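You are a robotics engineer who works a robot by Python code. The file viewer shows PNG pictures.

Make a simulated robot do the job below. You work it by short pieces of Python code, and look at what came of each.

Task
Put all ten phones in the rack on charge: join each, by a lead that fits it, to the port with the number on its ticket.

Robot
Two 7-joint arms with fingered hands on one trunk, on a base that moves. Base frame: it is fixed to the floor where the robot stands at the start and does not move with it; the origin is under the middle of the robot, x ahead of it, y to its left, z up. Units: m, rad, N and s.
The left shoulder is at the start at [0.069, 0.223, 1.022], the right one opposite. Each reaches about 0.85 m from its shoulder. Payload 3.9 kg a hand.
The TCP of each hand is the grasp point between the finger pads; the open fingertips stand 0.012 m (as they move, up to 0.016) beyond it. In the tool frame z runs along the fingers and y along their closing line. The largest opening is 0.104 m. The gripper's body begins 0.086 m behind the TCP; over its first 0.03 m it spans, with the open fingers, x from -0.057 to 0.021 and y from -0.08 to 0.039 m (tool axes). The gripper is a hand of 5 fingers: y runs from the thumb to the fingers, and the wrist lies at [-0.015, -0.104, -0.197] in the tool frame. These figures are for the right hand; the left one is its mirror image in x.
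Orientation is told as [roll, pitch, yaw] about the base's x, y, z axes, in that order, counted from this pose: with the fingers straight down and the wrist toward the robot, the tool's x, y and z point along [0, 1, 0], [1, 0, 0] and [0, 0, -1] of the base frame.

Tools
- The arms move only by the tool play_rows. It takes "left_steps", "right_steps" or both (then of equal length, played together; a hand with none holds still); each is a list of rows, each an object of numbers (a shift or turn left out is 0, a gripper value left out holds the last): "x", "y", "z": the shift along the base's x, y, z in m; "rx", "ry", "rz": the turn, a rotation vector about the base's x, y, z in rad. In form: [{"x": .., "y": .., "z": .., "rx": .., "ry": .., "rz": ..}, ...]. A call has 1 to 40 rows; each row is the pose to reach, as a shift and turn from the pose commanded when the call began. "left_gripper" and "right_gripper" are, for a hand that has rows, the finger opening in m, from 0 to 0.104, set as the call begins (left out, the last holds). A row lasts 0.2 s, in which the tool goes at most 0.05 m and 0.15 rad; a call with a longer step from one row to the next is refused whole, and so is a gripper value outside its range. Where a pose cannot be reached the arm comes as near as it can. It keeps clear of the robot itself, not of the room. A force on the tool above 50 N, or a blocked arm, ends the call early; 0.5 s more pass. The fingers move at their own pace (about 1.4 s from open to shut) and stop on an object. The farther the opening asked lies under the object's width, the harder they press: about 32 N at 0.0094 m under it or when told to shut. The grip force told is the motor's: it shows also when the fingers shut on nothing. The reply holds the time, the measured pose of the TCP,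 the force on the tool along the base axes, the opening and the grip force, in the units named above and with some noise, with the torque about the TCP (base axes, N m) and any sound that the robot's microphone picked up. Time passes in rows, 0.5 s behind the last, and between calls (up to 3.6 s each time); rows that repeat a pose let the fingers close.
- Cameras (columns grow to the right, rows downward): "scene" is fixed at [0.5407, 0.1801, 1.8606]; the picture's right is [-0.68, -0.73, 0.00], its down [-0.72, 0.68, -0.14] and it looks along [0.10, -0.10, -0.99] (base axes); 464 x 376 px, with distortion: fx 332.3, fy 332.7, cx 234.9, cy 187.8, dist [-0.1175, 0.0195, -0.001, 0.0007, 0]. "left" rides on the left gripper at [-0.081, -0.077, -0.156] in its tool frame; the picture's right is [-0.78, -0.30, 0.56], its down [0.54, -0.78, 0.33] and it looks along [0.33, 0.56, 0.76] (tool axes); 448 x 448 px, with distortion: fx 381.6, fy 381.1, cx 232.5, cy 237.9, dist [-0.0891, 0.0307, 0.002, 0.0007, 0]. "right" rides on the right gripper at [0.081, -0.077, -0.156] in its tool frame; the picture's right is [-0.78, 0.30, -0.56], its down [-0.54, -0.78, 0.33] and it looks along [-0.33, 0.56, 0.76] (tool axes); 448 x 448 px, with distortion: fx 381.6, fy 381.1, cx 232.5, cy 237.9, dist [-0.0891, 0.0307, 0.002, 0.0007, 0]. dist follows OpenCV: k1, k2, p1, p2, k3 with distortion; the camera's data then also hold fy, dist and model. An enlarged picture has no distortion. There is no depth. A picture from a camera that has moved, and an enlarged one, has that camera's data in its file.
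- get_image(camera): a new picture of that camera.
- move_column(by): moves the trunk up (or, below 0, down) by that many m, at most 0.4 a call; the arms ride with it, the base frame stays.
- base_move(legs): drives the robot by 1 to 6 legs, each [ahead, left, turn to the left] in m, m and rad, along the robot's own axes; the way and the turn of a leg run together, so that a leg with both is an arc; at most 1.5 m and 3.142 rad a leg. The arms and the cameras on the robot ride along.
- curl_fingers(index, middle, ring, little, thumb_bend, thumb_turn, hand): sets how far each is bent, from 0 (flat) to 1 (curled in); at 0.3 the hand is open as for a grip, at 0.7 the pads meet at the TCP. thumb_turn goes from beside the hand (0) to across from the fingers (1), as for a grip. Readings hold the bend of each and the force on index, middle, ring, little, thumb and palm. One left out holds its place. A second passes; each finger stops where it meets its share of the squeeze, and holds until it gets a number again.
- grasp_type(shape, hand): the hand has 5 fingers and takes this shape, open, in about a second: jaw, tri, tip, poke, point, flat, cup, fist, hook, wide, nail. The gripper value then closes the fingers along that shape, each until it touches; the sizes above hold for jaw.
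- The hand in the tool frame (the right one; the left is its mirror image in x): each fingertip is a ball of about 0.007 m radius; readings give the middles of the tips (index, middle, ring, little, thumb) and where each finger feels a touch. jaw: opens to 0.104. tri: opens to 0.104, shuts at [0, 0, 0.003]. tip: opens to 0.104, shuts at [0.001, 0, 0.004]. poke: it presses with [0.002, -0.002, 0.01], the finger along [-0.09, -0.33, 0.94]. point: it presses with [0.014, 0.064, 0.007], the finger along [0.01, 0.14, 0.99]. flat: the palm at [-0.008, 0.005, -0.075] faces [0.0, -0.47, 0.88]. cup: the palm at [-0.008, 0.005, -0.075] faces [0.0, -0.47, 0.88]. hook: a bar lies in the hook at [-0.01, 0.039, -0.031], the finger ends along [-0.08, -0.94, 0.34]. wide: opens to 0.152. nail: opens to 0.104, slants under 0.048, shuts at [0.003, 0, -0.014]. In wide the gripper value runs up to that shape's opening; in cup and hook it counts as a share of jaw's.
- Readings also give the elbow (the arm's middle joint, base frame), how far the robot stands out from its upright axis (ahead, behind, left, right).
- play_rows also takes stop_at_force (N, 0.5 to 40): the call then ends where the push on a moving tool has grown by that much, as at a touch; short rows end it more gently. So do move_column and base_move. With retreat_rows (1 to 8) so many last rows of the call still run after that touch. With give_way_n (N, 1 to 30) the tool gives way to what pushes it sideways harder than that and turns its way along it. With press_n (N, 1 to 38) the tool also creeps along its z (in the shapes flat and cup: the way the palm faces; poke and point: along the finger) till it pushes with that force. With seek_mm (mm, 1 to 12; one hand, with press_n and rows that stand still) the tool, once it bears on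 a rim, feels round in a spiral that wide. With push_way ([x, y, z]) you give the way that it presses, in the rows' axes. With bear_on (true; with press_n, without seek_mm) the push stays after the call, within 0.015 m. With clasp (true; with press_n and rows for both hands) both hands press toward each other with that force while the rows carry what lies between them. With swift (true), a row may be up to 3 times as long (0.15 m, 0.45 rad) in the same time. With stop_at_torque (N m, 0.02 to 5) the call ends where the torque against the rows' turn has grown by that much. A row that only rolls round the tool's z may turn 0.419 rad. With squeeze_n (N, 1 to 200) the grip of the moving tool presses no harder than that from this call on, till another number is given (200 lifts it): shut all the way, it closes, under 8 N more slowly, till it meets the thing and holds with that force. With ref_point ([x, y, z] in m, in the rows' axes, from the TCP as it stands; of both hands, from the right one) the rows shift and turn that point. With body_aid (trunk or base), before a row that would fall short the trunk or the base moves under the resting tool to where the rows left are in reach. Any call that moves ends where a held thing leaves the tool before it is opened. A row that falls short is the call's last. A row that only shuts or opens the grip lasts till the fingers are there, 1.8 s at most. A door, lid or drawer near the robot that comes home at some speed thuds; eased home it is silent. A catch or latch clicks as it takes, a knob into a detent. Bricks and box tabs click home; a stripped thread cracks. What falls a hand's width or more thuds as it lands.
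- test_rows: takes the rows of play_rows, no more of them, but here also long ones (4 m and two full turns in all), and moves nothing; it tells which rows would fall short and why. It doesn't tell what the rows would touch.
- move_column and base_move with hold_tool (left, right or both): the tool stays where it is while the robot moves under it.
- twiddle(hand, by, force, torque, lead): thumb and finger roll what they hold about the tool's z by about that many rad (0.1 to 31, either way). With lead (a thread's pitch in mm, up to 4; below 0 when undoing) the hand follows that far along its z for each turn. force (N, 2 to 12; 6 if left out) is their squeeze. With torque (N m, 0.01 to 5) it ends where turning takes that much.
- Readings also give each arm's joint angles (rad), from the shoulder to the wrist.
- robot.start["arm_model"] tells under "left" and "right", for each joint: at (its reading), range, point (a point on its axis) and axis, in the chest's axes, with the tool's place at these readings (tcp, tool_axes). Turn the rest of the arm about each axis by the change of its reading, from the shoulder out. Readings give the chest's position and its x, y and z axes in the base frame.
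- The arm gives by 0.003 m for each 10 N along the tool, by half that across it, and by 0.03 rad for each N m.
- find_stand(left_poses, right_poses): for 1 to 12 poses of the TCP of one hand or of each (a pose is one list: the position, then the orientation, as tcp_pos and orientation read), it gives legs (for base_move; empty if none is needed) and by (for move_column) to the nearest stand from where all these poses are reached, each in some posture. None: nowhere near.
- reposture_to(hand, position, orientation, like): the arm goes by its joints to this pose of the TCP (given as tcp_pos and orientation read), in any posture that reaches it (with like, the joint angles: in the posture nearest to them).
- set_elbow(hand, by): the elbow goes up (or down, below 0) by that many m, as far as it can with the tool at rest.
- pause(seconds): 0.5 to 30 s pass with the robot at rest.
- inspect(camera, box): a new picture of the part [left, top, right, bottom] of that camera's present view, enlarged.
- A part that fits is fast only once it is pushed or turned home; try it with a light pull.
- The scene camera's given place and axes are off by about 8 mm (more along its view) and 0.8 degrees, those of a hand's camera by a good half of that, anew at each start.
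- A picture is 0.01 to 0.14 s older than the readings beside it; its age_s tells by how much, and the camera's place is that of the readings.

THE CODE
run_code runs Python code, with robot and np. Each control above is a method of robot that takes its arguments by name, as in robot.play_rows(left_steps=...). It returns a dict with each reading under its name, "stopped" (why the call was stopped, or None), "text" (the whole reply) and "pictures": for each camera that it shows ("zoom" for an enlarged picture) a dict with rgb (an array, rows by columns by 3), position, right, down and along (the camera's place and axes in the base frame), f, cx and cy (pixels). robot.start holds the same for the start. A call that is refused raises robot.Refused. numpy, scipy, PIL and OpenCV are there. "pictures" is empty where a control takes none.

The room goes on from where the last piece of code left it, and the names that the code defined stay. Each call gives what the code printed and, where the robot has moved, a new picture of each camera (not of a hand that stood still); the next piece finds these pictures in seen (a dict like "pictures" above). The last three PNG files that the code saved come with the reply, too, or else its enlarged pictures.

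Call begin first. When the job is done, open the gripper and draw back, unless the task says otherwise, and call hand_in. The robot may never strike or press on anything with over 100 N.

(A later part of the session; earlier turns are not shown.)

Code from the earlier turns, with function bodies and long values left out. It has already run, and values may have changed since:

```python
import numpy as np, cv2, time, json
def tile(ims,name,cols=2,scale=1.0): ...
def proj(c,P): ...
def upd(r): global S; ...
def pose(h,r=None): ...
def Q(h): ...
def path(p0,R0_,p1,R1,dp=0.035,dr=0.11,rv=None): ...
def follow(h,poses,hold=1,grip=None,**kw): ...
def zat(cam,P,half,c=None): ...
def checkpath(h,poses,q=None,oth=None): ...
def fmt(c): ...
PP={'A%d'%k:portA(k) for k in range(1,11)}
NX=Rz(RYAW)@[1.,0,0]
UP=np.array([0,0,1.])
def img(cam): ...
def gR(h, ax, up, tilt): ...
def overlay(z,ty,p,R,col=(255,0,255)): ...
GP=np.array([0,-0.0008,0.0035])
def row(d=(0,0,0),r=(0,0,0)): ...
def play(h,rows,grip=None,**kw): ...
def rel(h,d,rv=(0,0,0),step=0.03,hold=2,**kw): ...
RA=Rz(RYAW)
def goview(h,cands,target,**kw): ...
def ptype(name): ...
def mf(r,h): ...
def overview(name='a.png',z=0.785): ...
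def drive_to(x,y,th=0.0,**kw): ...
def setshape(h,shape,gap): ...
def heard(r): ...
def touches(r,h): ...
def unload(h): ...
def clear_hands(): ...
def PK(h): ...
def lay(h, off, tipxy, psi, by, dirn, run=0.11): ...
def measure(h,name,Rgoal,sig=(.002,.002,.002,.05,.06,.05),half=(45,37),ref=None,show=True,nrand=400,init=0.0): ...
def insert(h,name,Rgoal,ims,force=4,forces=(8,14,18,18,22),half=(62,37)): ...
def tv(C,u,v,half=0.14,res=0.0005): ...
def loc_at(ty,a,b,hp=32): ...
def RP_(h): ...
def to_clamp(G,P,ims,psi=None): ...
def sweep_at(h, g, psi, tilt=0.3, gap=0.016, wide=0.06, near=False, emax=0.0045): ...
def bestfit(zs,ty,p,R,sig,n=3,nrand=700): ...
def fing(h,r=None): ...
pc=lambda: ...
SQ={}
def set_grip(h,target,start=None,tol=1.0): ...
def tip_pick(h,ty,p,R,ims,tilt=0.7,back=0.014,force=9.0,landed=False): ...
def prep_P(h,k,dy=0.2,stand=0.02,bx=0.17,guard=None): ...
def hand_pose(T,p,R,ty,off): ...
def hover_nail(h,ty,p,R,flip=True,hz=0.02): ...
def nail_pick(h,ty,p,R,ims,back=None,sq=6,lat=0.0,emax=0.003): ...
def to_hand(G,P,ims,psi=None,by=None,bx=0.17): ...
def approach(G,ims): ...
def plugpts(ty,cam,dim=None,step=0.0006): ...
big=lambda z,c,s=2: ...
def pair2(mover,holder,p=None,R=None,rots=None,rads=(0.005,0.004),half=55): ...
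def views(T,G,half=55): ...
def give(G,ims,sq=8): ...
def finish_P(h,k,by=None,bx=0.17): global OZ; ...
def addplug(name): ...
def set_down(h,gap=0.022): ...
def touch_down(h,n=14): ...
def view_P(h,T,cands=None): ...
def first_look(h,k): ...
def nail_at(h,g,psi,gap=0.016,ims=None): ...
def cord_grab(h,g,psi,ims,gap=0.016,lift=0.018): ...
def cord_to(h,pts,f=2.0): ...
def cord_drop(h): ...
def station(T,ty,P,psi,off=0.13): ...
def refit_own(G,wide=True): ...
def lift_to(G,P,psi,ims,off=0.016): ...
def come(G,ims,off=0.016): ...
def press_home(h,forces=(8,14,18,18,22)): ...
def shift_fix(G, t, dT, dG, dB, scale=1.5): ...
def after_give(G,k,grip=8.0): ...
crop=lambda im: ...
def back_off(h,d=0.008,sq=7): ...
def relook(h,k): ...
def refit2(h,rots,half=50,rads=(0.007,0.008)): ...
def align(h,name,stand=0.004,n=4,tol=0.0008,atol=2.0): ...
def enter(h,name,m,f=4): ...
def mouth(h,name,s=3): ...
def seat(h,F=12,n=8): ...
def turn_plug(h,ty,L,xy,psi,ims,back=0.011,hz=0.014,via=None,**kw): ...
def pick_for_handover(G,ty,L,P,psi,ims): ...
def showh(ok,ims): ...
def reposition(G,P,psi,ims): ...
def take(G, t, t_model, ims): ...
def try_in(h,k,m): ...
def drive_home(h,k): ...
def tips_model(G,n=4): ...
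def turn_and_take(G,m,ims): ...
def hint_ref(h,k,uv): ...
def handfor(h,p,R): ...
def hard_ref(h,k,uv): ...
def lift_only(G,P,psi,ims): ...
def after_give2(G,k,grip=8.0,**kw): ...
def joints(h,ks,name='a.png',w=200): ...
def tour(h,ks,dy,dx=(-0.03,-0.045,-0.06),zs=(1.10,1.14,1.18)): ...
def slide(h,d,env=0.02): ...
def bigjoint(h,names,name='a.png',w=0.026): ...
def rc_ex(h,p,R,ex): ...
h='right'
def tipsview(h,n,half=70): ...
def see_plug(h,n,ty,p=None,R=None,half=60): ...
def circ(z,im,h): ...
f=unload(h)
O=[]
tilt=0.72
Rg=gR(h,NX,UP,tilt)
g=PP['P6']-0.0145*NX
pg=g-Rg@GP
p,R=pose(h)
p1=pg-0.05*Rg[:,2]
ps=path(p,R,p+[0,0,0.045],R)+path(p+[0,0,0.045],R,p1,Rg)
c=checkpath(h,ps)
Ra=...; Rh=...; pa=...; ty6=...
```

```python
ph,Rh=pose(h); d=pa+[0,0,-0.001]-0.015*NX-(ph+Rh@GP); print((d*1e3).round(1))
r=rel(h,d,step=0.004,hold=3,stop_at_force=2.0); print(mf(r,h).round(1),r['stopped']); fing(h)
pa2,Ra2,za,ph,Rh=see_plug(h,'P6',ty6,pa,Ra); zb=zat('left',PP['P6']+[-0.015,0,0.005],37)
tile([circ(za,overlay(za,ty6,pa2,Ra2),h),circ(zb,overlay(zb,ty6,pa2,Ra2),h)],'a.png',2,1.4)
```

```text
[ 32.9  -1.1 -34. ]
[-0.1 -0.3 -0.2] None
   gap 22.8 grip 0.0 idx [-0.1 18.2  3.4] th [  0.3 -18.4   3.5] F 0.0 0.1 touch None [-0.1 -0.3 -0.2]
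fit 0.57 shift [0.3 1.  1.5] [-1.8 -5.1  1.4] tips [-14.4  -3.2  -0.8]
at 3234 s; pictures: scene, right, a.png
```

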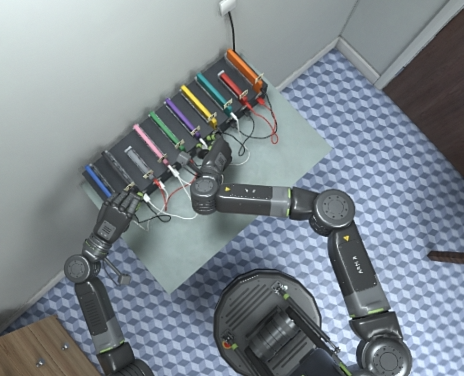

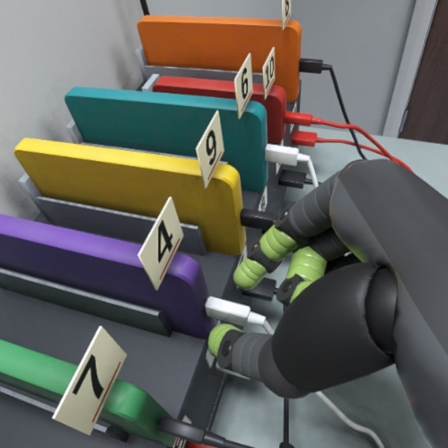

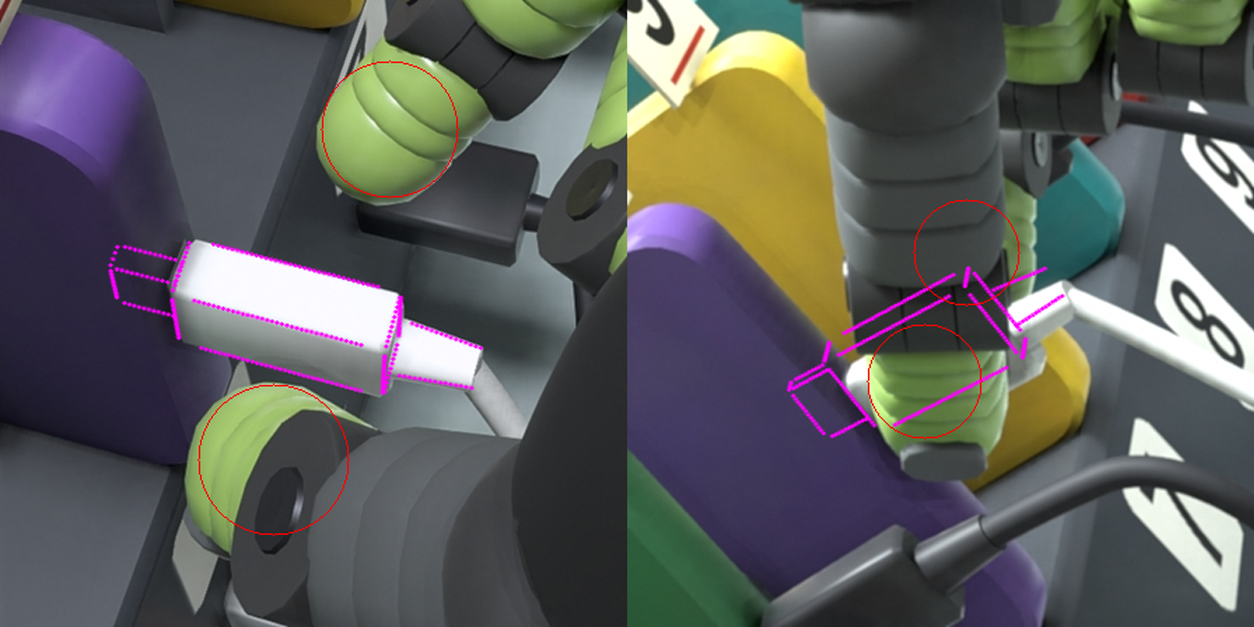

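```python
rel(h,RA@[-0.0005,0.0015,0],hold=3)
r=play(h,[row()]*7,grip=0.0,squeeze_n=5); SQ[h]=5; fing(h)
for k in range(4):
    fy=mf(S,h)@RA[:,1]
    if abs(fy)<0.6: break
    play(h,[row(RA[:,1]*np.clip(fy*0.0004,-0.001,0.001))]*4); fing(h)
O=[zat(h,PP['P6']-0.006*NX,37)['rgb']]
if touches(S,h) is not None and abs(mf(S,h)[1])<1.5:
    r=play(h,[row()]*4,grip=0.0,squeeze_n=16); SQ[h]=16; fing(h)
    seat(h,8,8); fing(h); seat(h,12,10); fing(h); O.append(zat(h,PP['P6']-0.006*NX,37)['rgb'])
tile(O,'a.png',2,1.3)
```

```text
gap 0.3 grip 4.9 idx [1.4 7.6 3.7] th [-0.6 -9.8  3.5] F 5.5 5.3 touch (array([1.1, 3.4, 3.6]), array([-0.6, -3.8,  3.1])) [ 0.4 -0.1  0.1]
   gap 0.0 grip 16.1 idx [1.4 7.6 3.7] th [ 0.2 -9.3  3.4] F 15.7 15.3 touch (array([0.7, 3. , 4.4]), array([ 0.6, -3.5,  3.1])) [ 0.7 -0.3 -0. ]
  seat [-17.4 -61.8 918.8] [-5.5 -0.5  0.9] []
   gap 0.0 grip 16.0 idx [1.4 7.6 3.7] th [-1.2 -7.9  3.1] F 16.4 16.6 touch (array([0.8, 2.9, 4. ]), array([-1.2, -3.4,  2.6])) [-5.5 -0.5  0.9]
  seat [-17.7 -61.9 917.6] [-11.1  -0.9   1.2] []
   gap 0.8 grip 16.1 idx [1.4 7.6 3.7] th [-1.  -8.2  2.1] F 16.9 17.0 touch (array([1.5, 3. , 3.7]), array([-0.7, -2.8,  2.4])) [-11.1  -0.9   1.2]
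at 3243 s; pictures: scene, right, a.png
```

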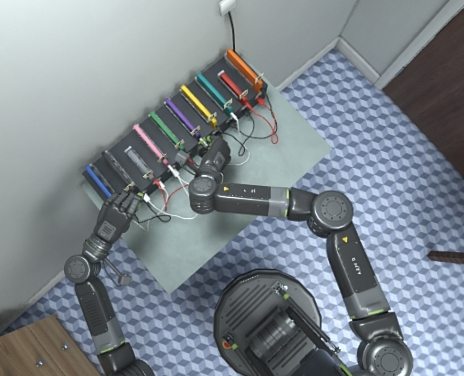

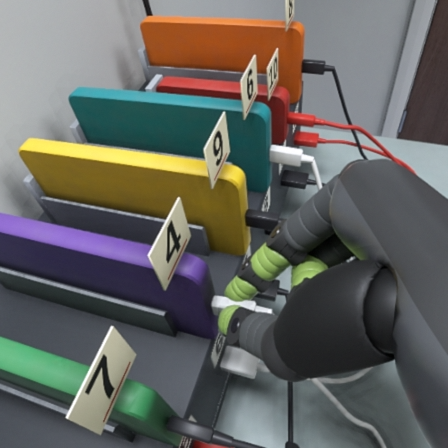

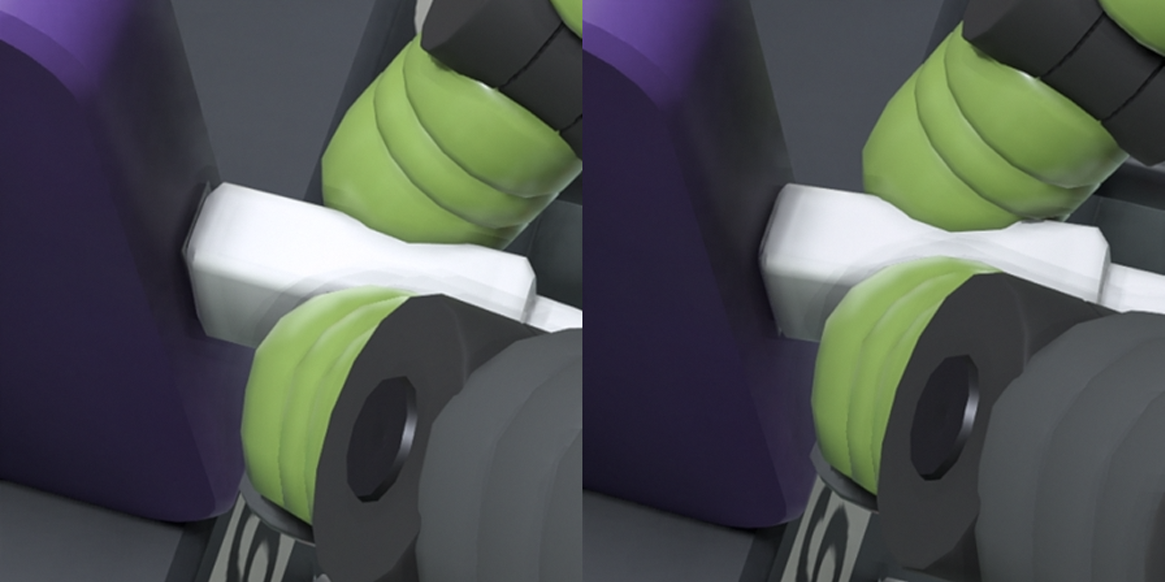

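```python
f=unload(h); print(f.round(1)); play(h,[row()]*5,grip=0.026); 
r=rel(h,-0.06*pose(h)[1][:,2],step=0.005,hold=1,stop_at_force=1.5); print(r['stopped'],mf(r,h).round(1))
clear_hands(); drive_to(0.13,0.14)
tour('left',[1,2,3],0.10,dx=(-0.025,-0.03),zs=(1.195,1.21))
```

```text
[-0.6 -0.6  0.2]
None [ 0.  -0.6  0.3]
parked True [ 1.54  1.78 -1.38  2.12  1.66 -1.01 -0.03] [ 1.46  1.8  -1.32  2.1   1.67 -0.99 -0.03]
base [0.1318, 0.1349, 0.012]
view left [0.806 0.401 1.195] -0.3 (315, 170) err 0.0000 m 0.45 env 0.061 arm 0.251 body 0.248 oth 0.508 n 13 q [ 1.61  0.58 -1.34  0.83  1.73 -1.54  1.15]
at 3267 s; pictures: scene, right, left, a.png
```

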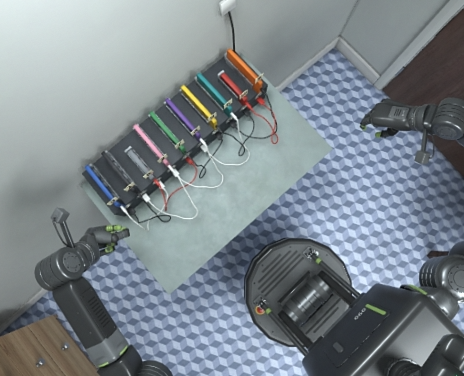

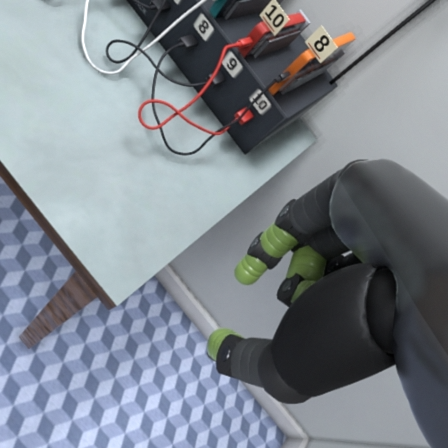

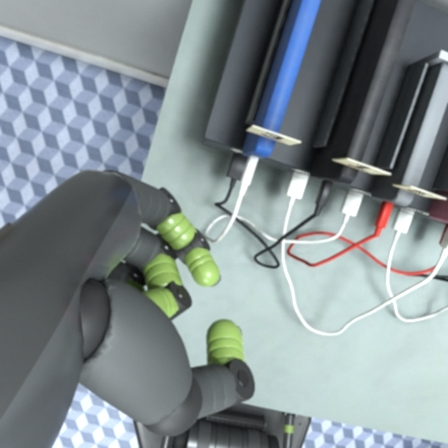

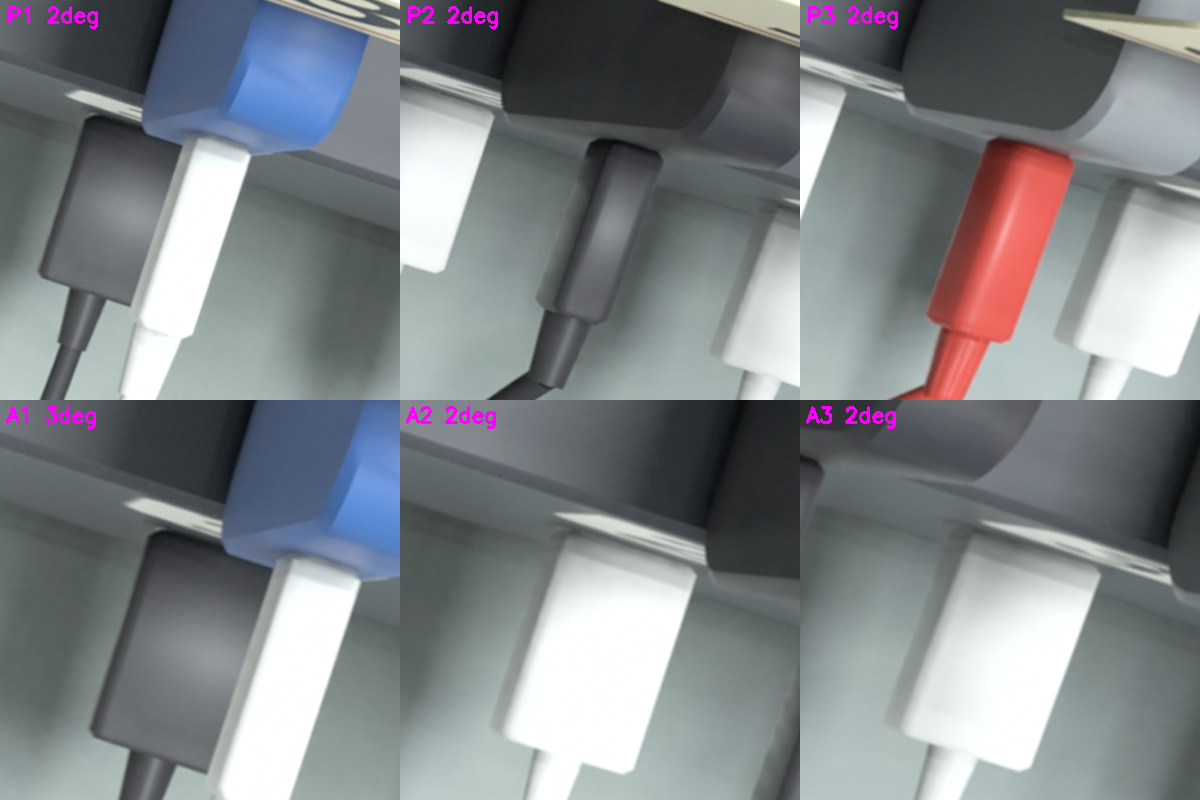

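```python
if slide('left',RA@[0.0,-0.14,0.004]): joints('left',[3,4,5],'a.png')
if slide('left',RA@[0.0,-0.12,0.0]): joints('left',[5,6,7],'b.png')
```

```text
err 0.0000 m 0.48 env 0.056 arm 0.237 body 0.232 oth 0.493 n 5 q [ 1.61  0.42 -1.36  0.98  1.69 -1.46  1.45]
err 0.0000 m 0.56 env 0.055 arm 0.234 body 0.200 oth 0.403 n 4 q [ 1.64  0.15 -1.39  0.85  1.66 -1.41  1.58]
at 3270 s; pictures: scene, left, a.png, b.png
```

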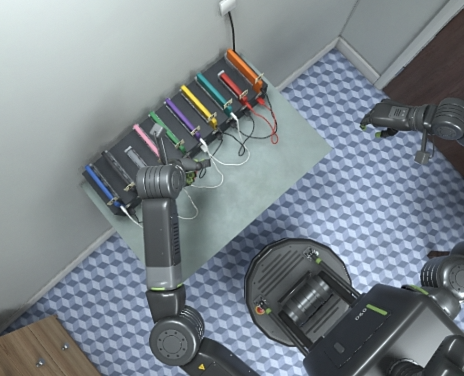

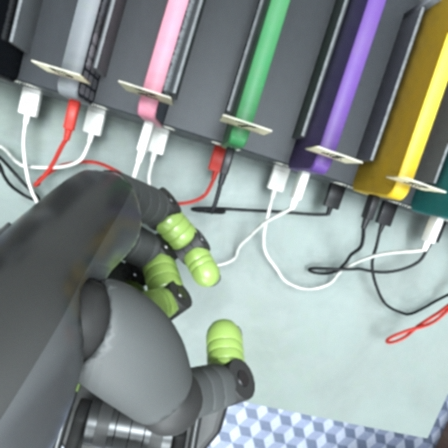

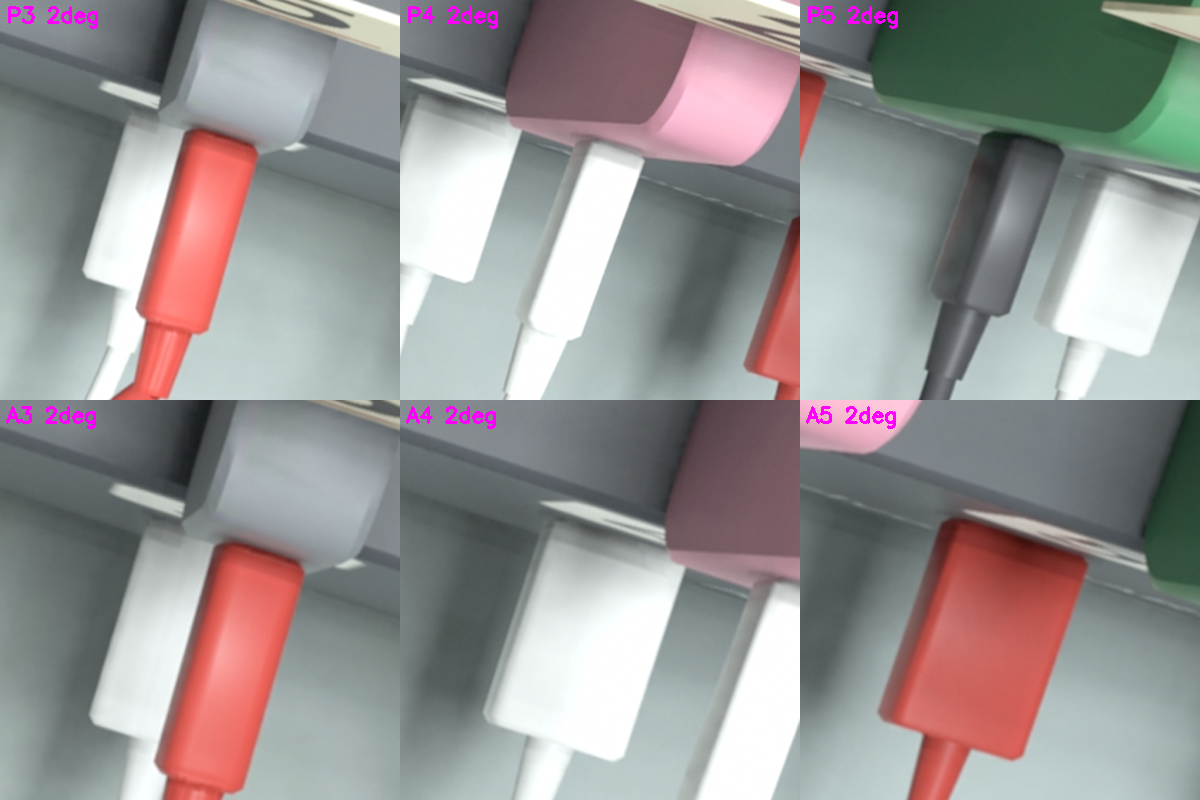

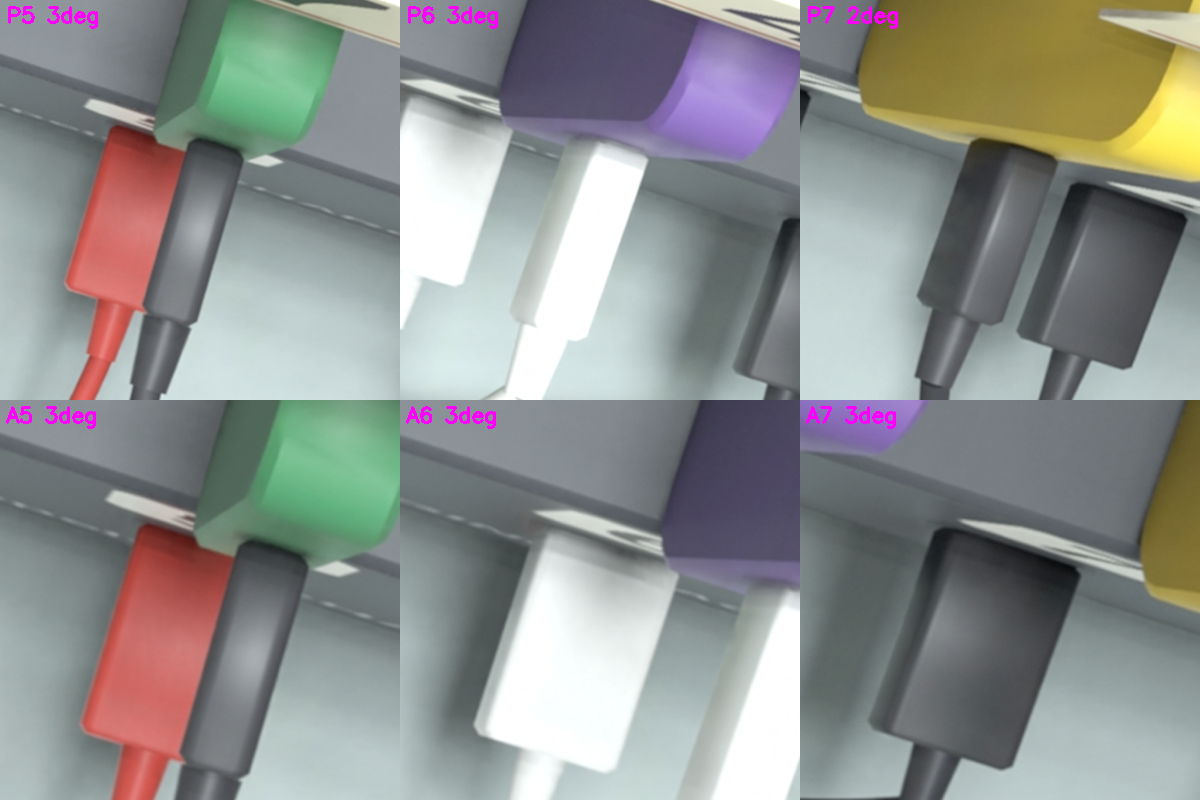

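```python
bx,by,t=S['robot x, y, heading']
if drive_to(bx,by-0.12,t) is not None: joints('left',[7,8,9],'a.png')
bx,by,t=S['robot x, y, heading']
if drive_to(bx,by-0.10,t) is not None: joints('left',[9,10],'b.png')
```

```text
base [0.1309, 0.0143, 0.012]
base [0.1302, -0.0834, 0.009]
at 3274 s; pictures: scene, right, left, a.png, b.png
```

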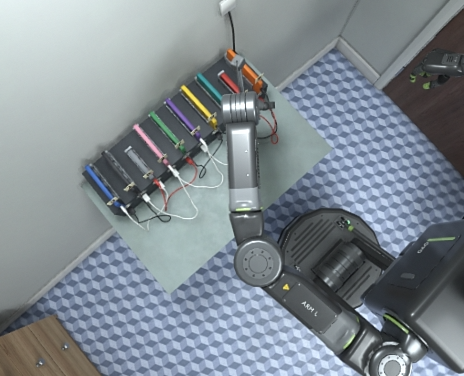

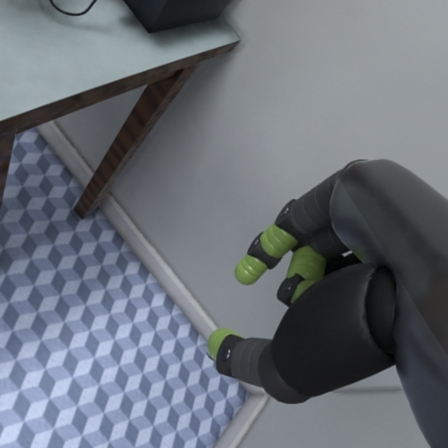

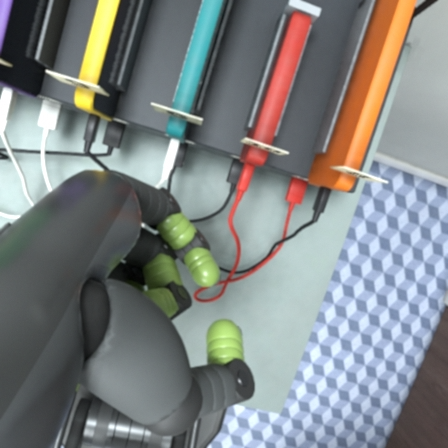

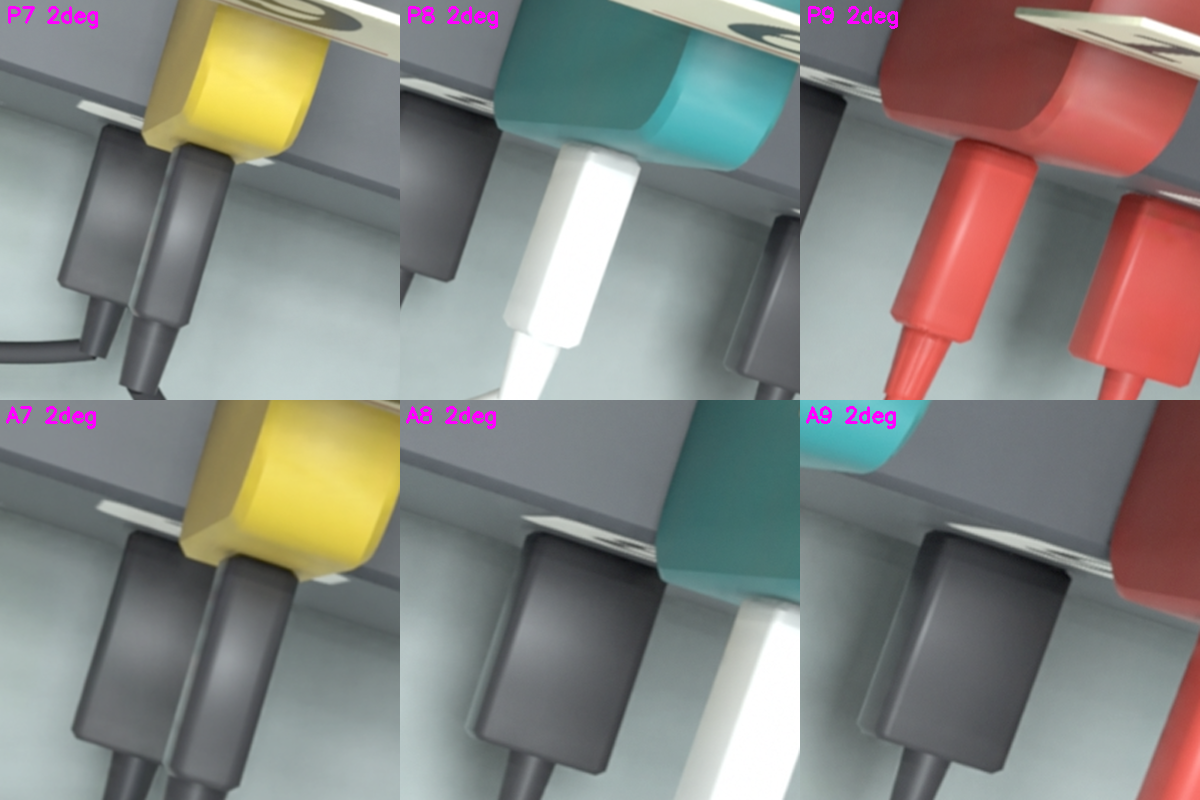

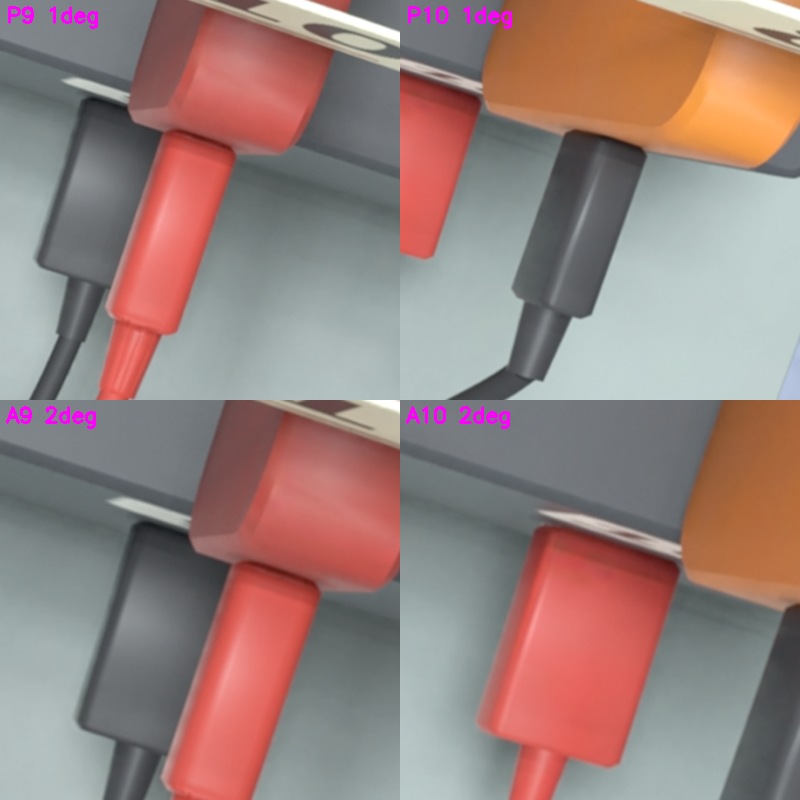

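```python
clear_hands(); drive_to(0.10,0.09)
T=np.array([0.81,0.09,0.88])
r=goview('right',[np.array([0.42,0.0,1.12]),np.array([0.40,-0.05,1.15]),np.array([0.45,-0.05,1.2])],T,env=0.06)
c=img('right')
zl=zat('right',[0.80,0.26,0.875],90,c=c); zm=zat('right',[0.80,0.09,0.875],90,c=c); zr=zat('right',[0.80,-0.09,0.875],90,c=c)
tile([zl,zm,zr],'a.png',3,1.2)
```

```text
parked True [ 1.52  1.76 -1.36  2.08  1.67 -1.02 -0.04] [ 1.46  1.8  -1.31  2.11  1.68 -1.   -0.04]
base [0.1011, 0.0916, 0.005]
view right [ 0.45 -0.05  1.2 ] -1.0 (230, 90) err 0.0000 m 0.35 env 0.237 arm 0.384 body 0.180 oth 0.481 n 8 q [ 1.62  0.93 -1.25  2.    1.35 -1.42  0.35]
at 3284 s; pictures: scene, right, left, a.png
```

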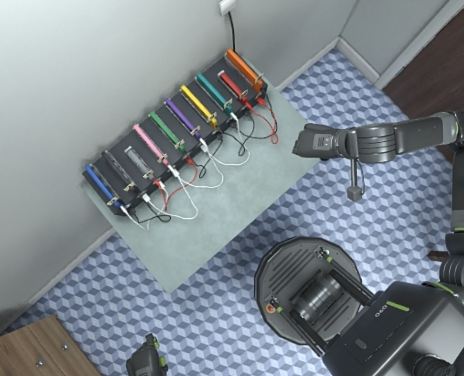

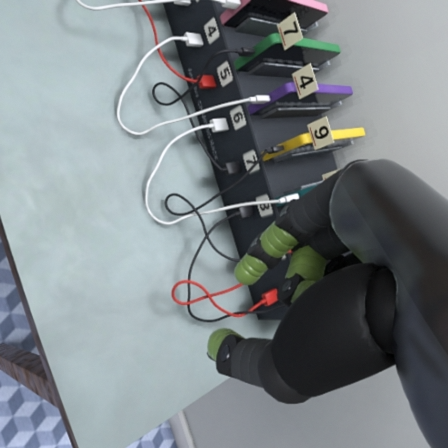

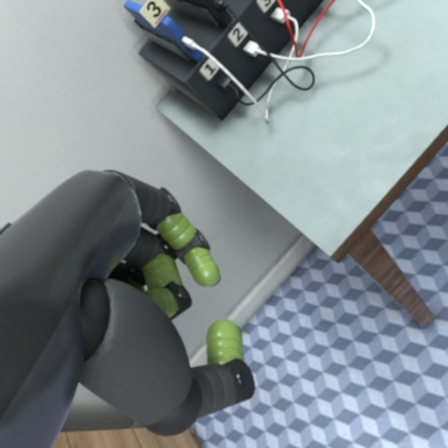

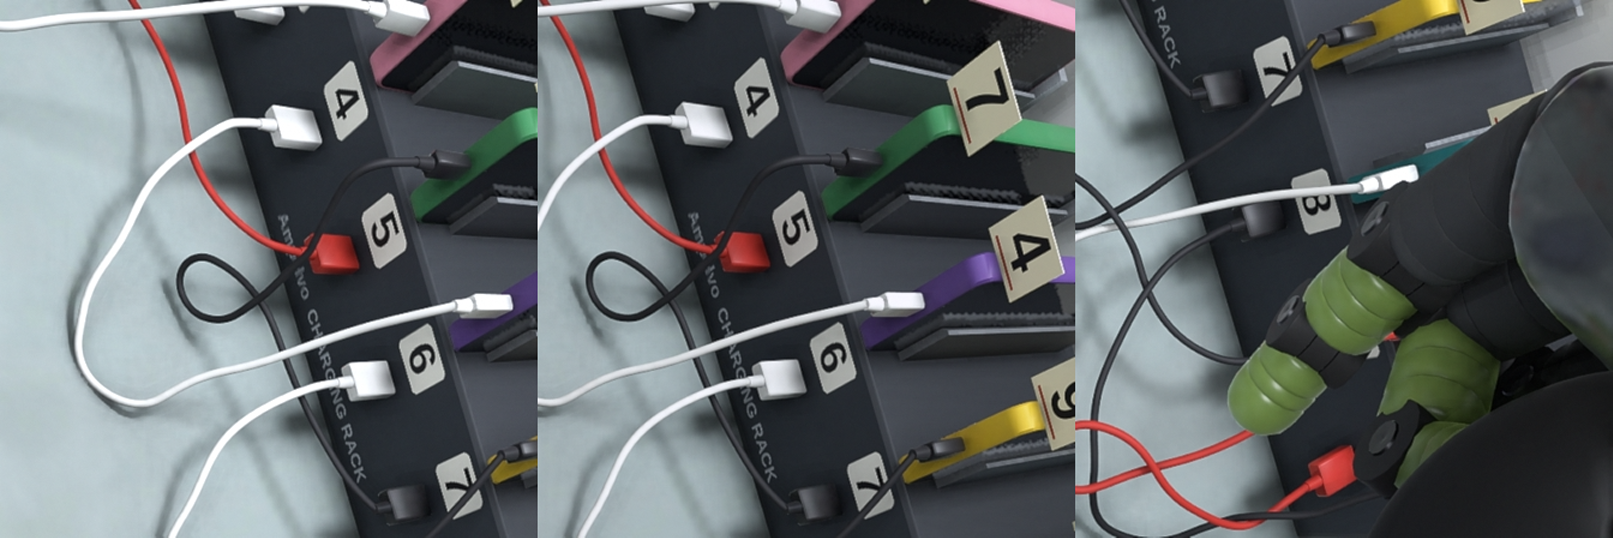

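```python
O=[]
for T,cp in (([0.80,0.28,0.875],[0.50,0.16,1.17]),([0.80,-0.09,0.875],[0.50,-0.12,1.17])):
    r=goview('right',[np.array(cp),np.array(cp)+[-0.03,-0.04,0.03]],np.array(T),env=0.06)
    c=img('right'); z=zat('right',T,140,c=c); up=np.array(proj(z,np.array(T)+[0,0,0.05]))-proj(z,np.array(T)); ang=np.degrees(np.arctan2(up[0],-up[1]))
    im=cv2.resize((255*(z['rgb']/255.)**0.7).astype(np.uint8),(700,700),interpolation=cv2.INTER_CUBIC); O.append(cv2.warpAffine(im,cv2.getRotationMatrix2D((350,350),ang,1),(700,700)))
tile(O,'a.png',2,1)
```

```text
view right [0.5  0.16 1.17] -1.0 (230, 90) err 0.0000 m 0.54 env 0.185 arm 0.345 body 0.184 oth 0.292 n 7 q [ 1.68  0.3  -1.44  1.6   1.22 -1.4   0.59]
view right [ 0.5  -0.12  1.17] -1.35 (230, 90) err 0.0000 m 0.55 env 0.183 arm 0.340 body 0.207 oth 0.314 n 10 q [ 1.75  0.99 -1.47  1.8   1.29 -1.44  0.06]
at 3289 s; pictures: scene, right, a.png
```

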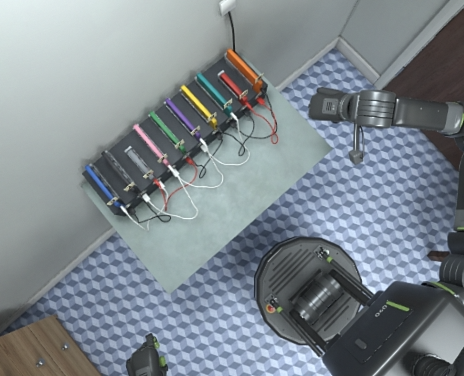

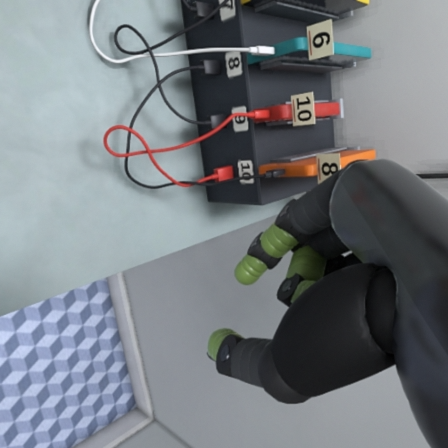

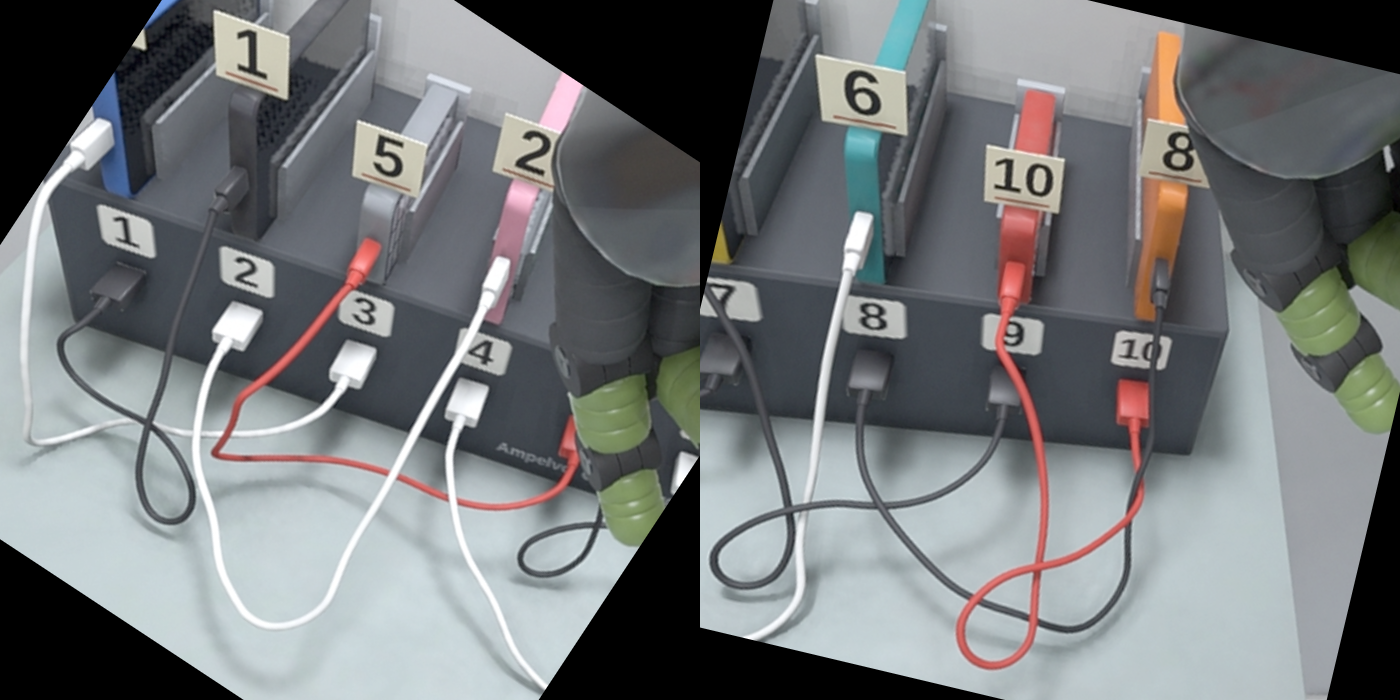

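```python
clear_hands()
for hh in ('left','right'): setshape(hh,'jaw',0.09)
drive_to(0.03,0.05)
r=upd(robot.pause(seconds=3)); print(heard(r),mf(r,'left').round(1),mf(r,'right').round(1),pose('left')[0],pose('right')[0],S['left_finger_gap'],S['right_finger_gap'])
im,_=overview('b.png')
s0=robot.start['pictures']['scene']['rgb']; s1=img('scene')['rgb']
tile([cv2.resize(x,None,fx=1.5,fy=1.5,interpolation=cv2.INTER_CUBIC) for x in (s0,s1)],'a.png',2,1)
```

```text
parked True [ 1.52  1.77 -1.37  2.1   1.66 -1.01 -0.01] [ 1.45  1.8  -1.31  2.1   1.68 -0.99 -0.04]
base [0.0271, 0.05, 0.011]
[] [ 0.1 -0.   0.1] [-0.2 -0.1  0. ] [0.3911 0.4671 0.9992] [ 0.3879 -0.3711  1.0003] 0.0914 0.0901
at 3302 s; pictures: scene, right, left, b.png, a.png
```

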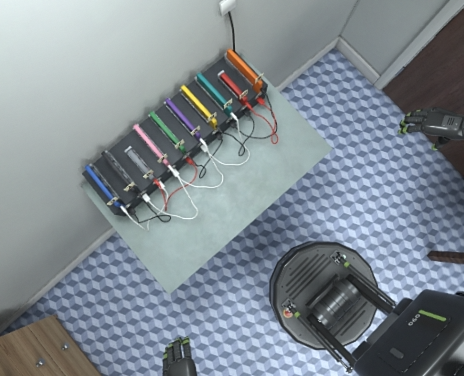

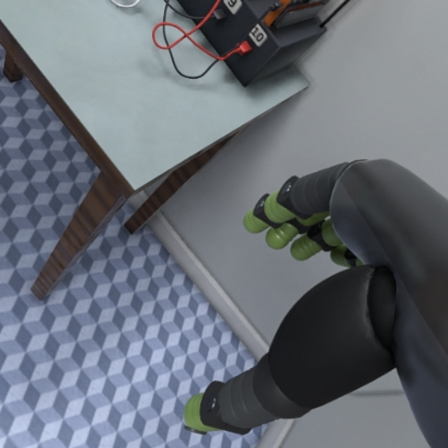

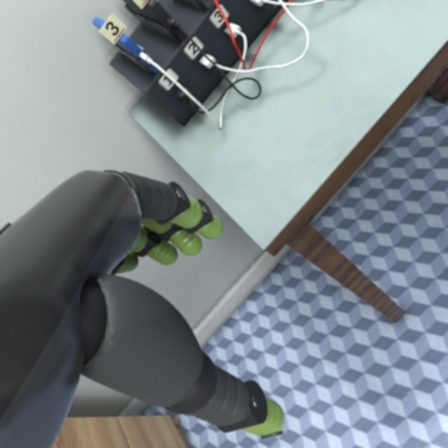

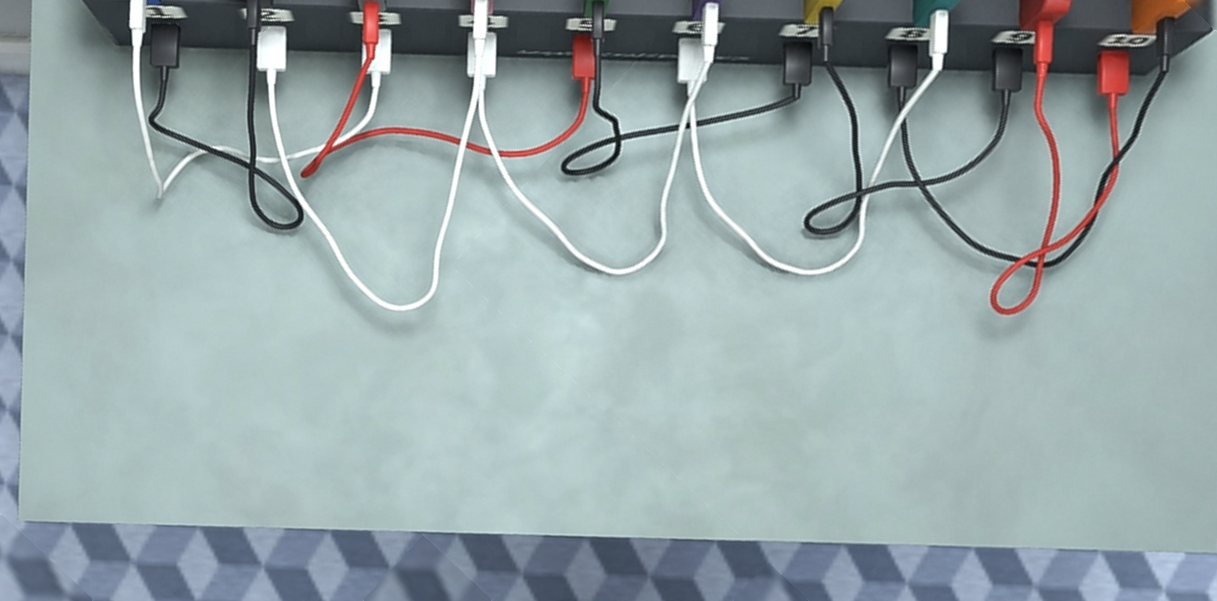

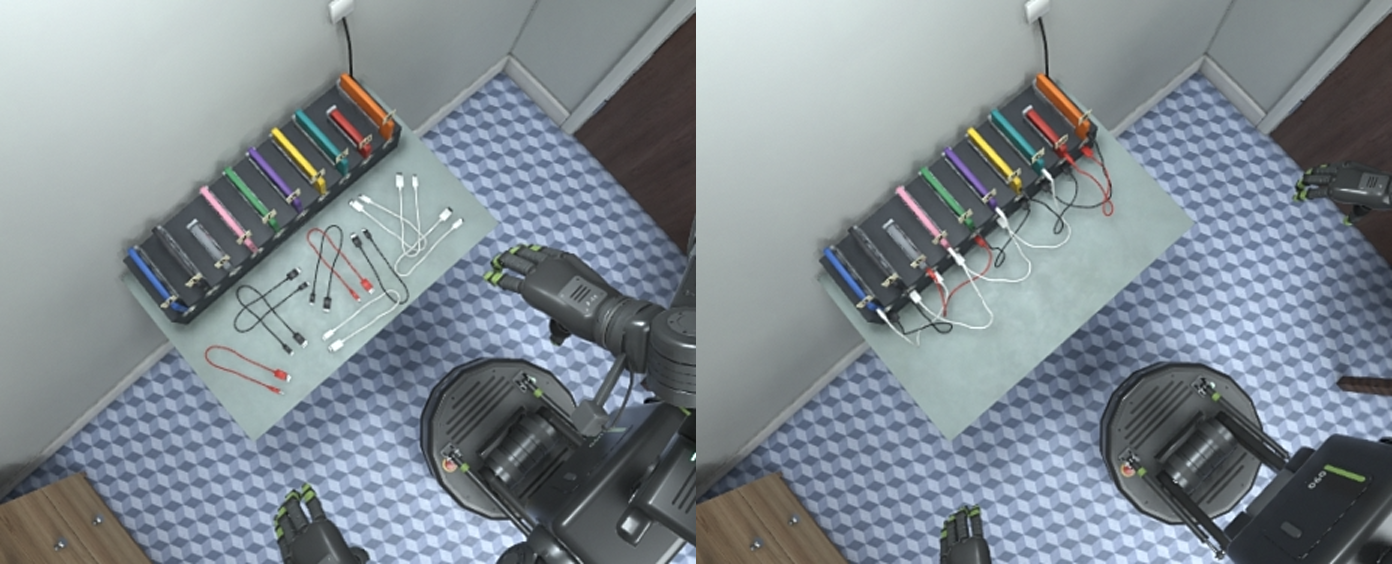

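Request:
hand_in()

```text
Handed in.
```

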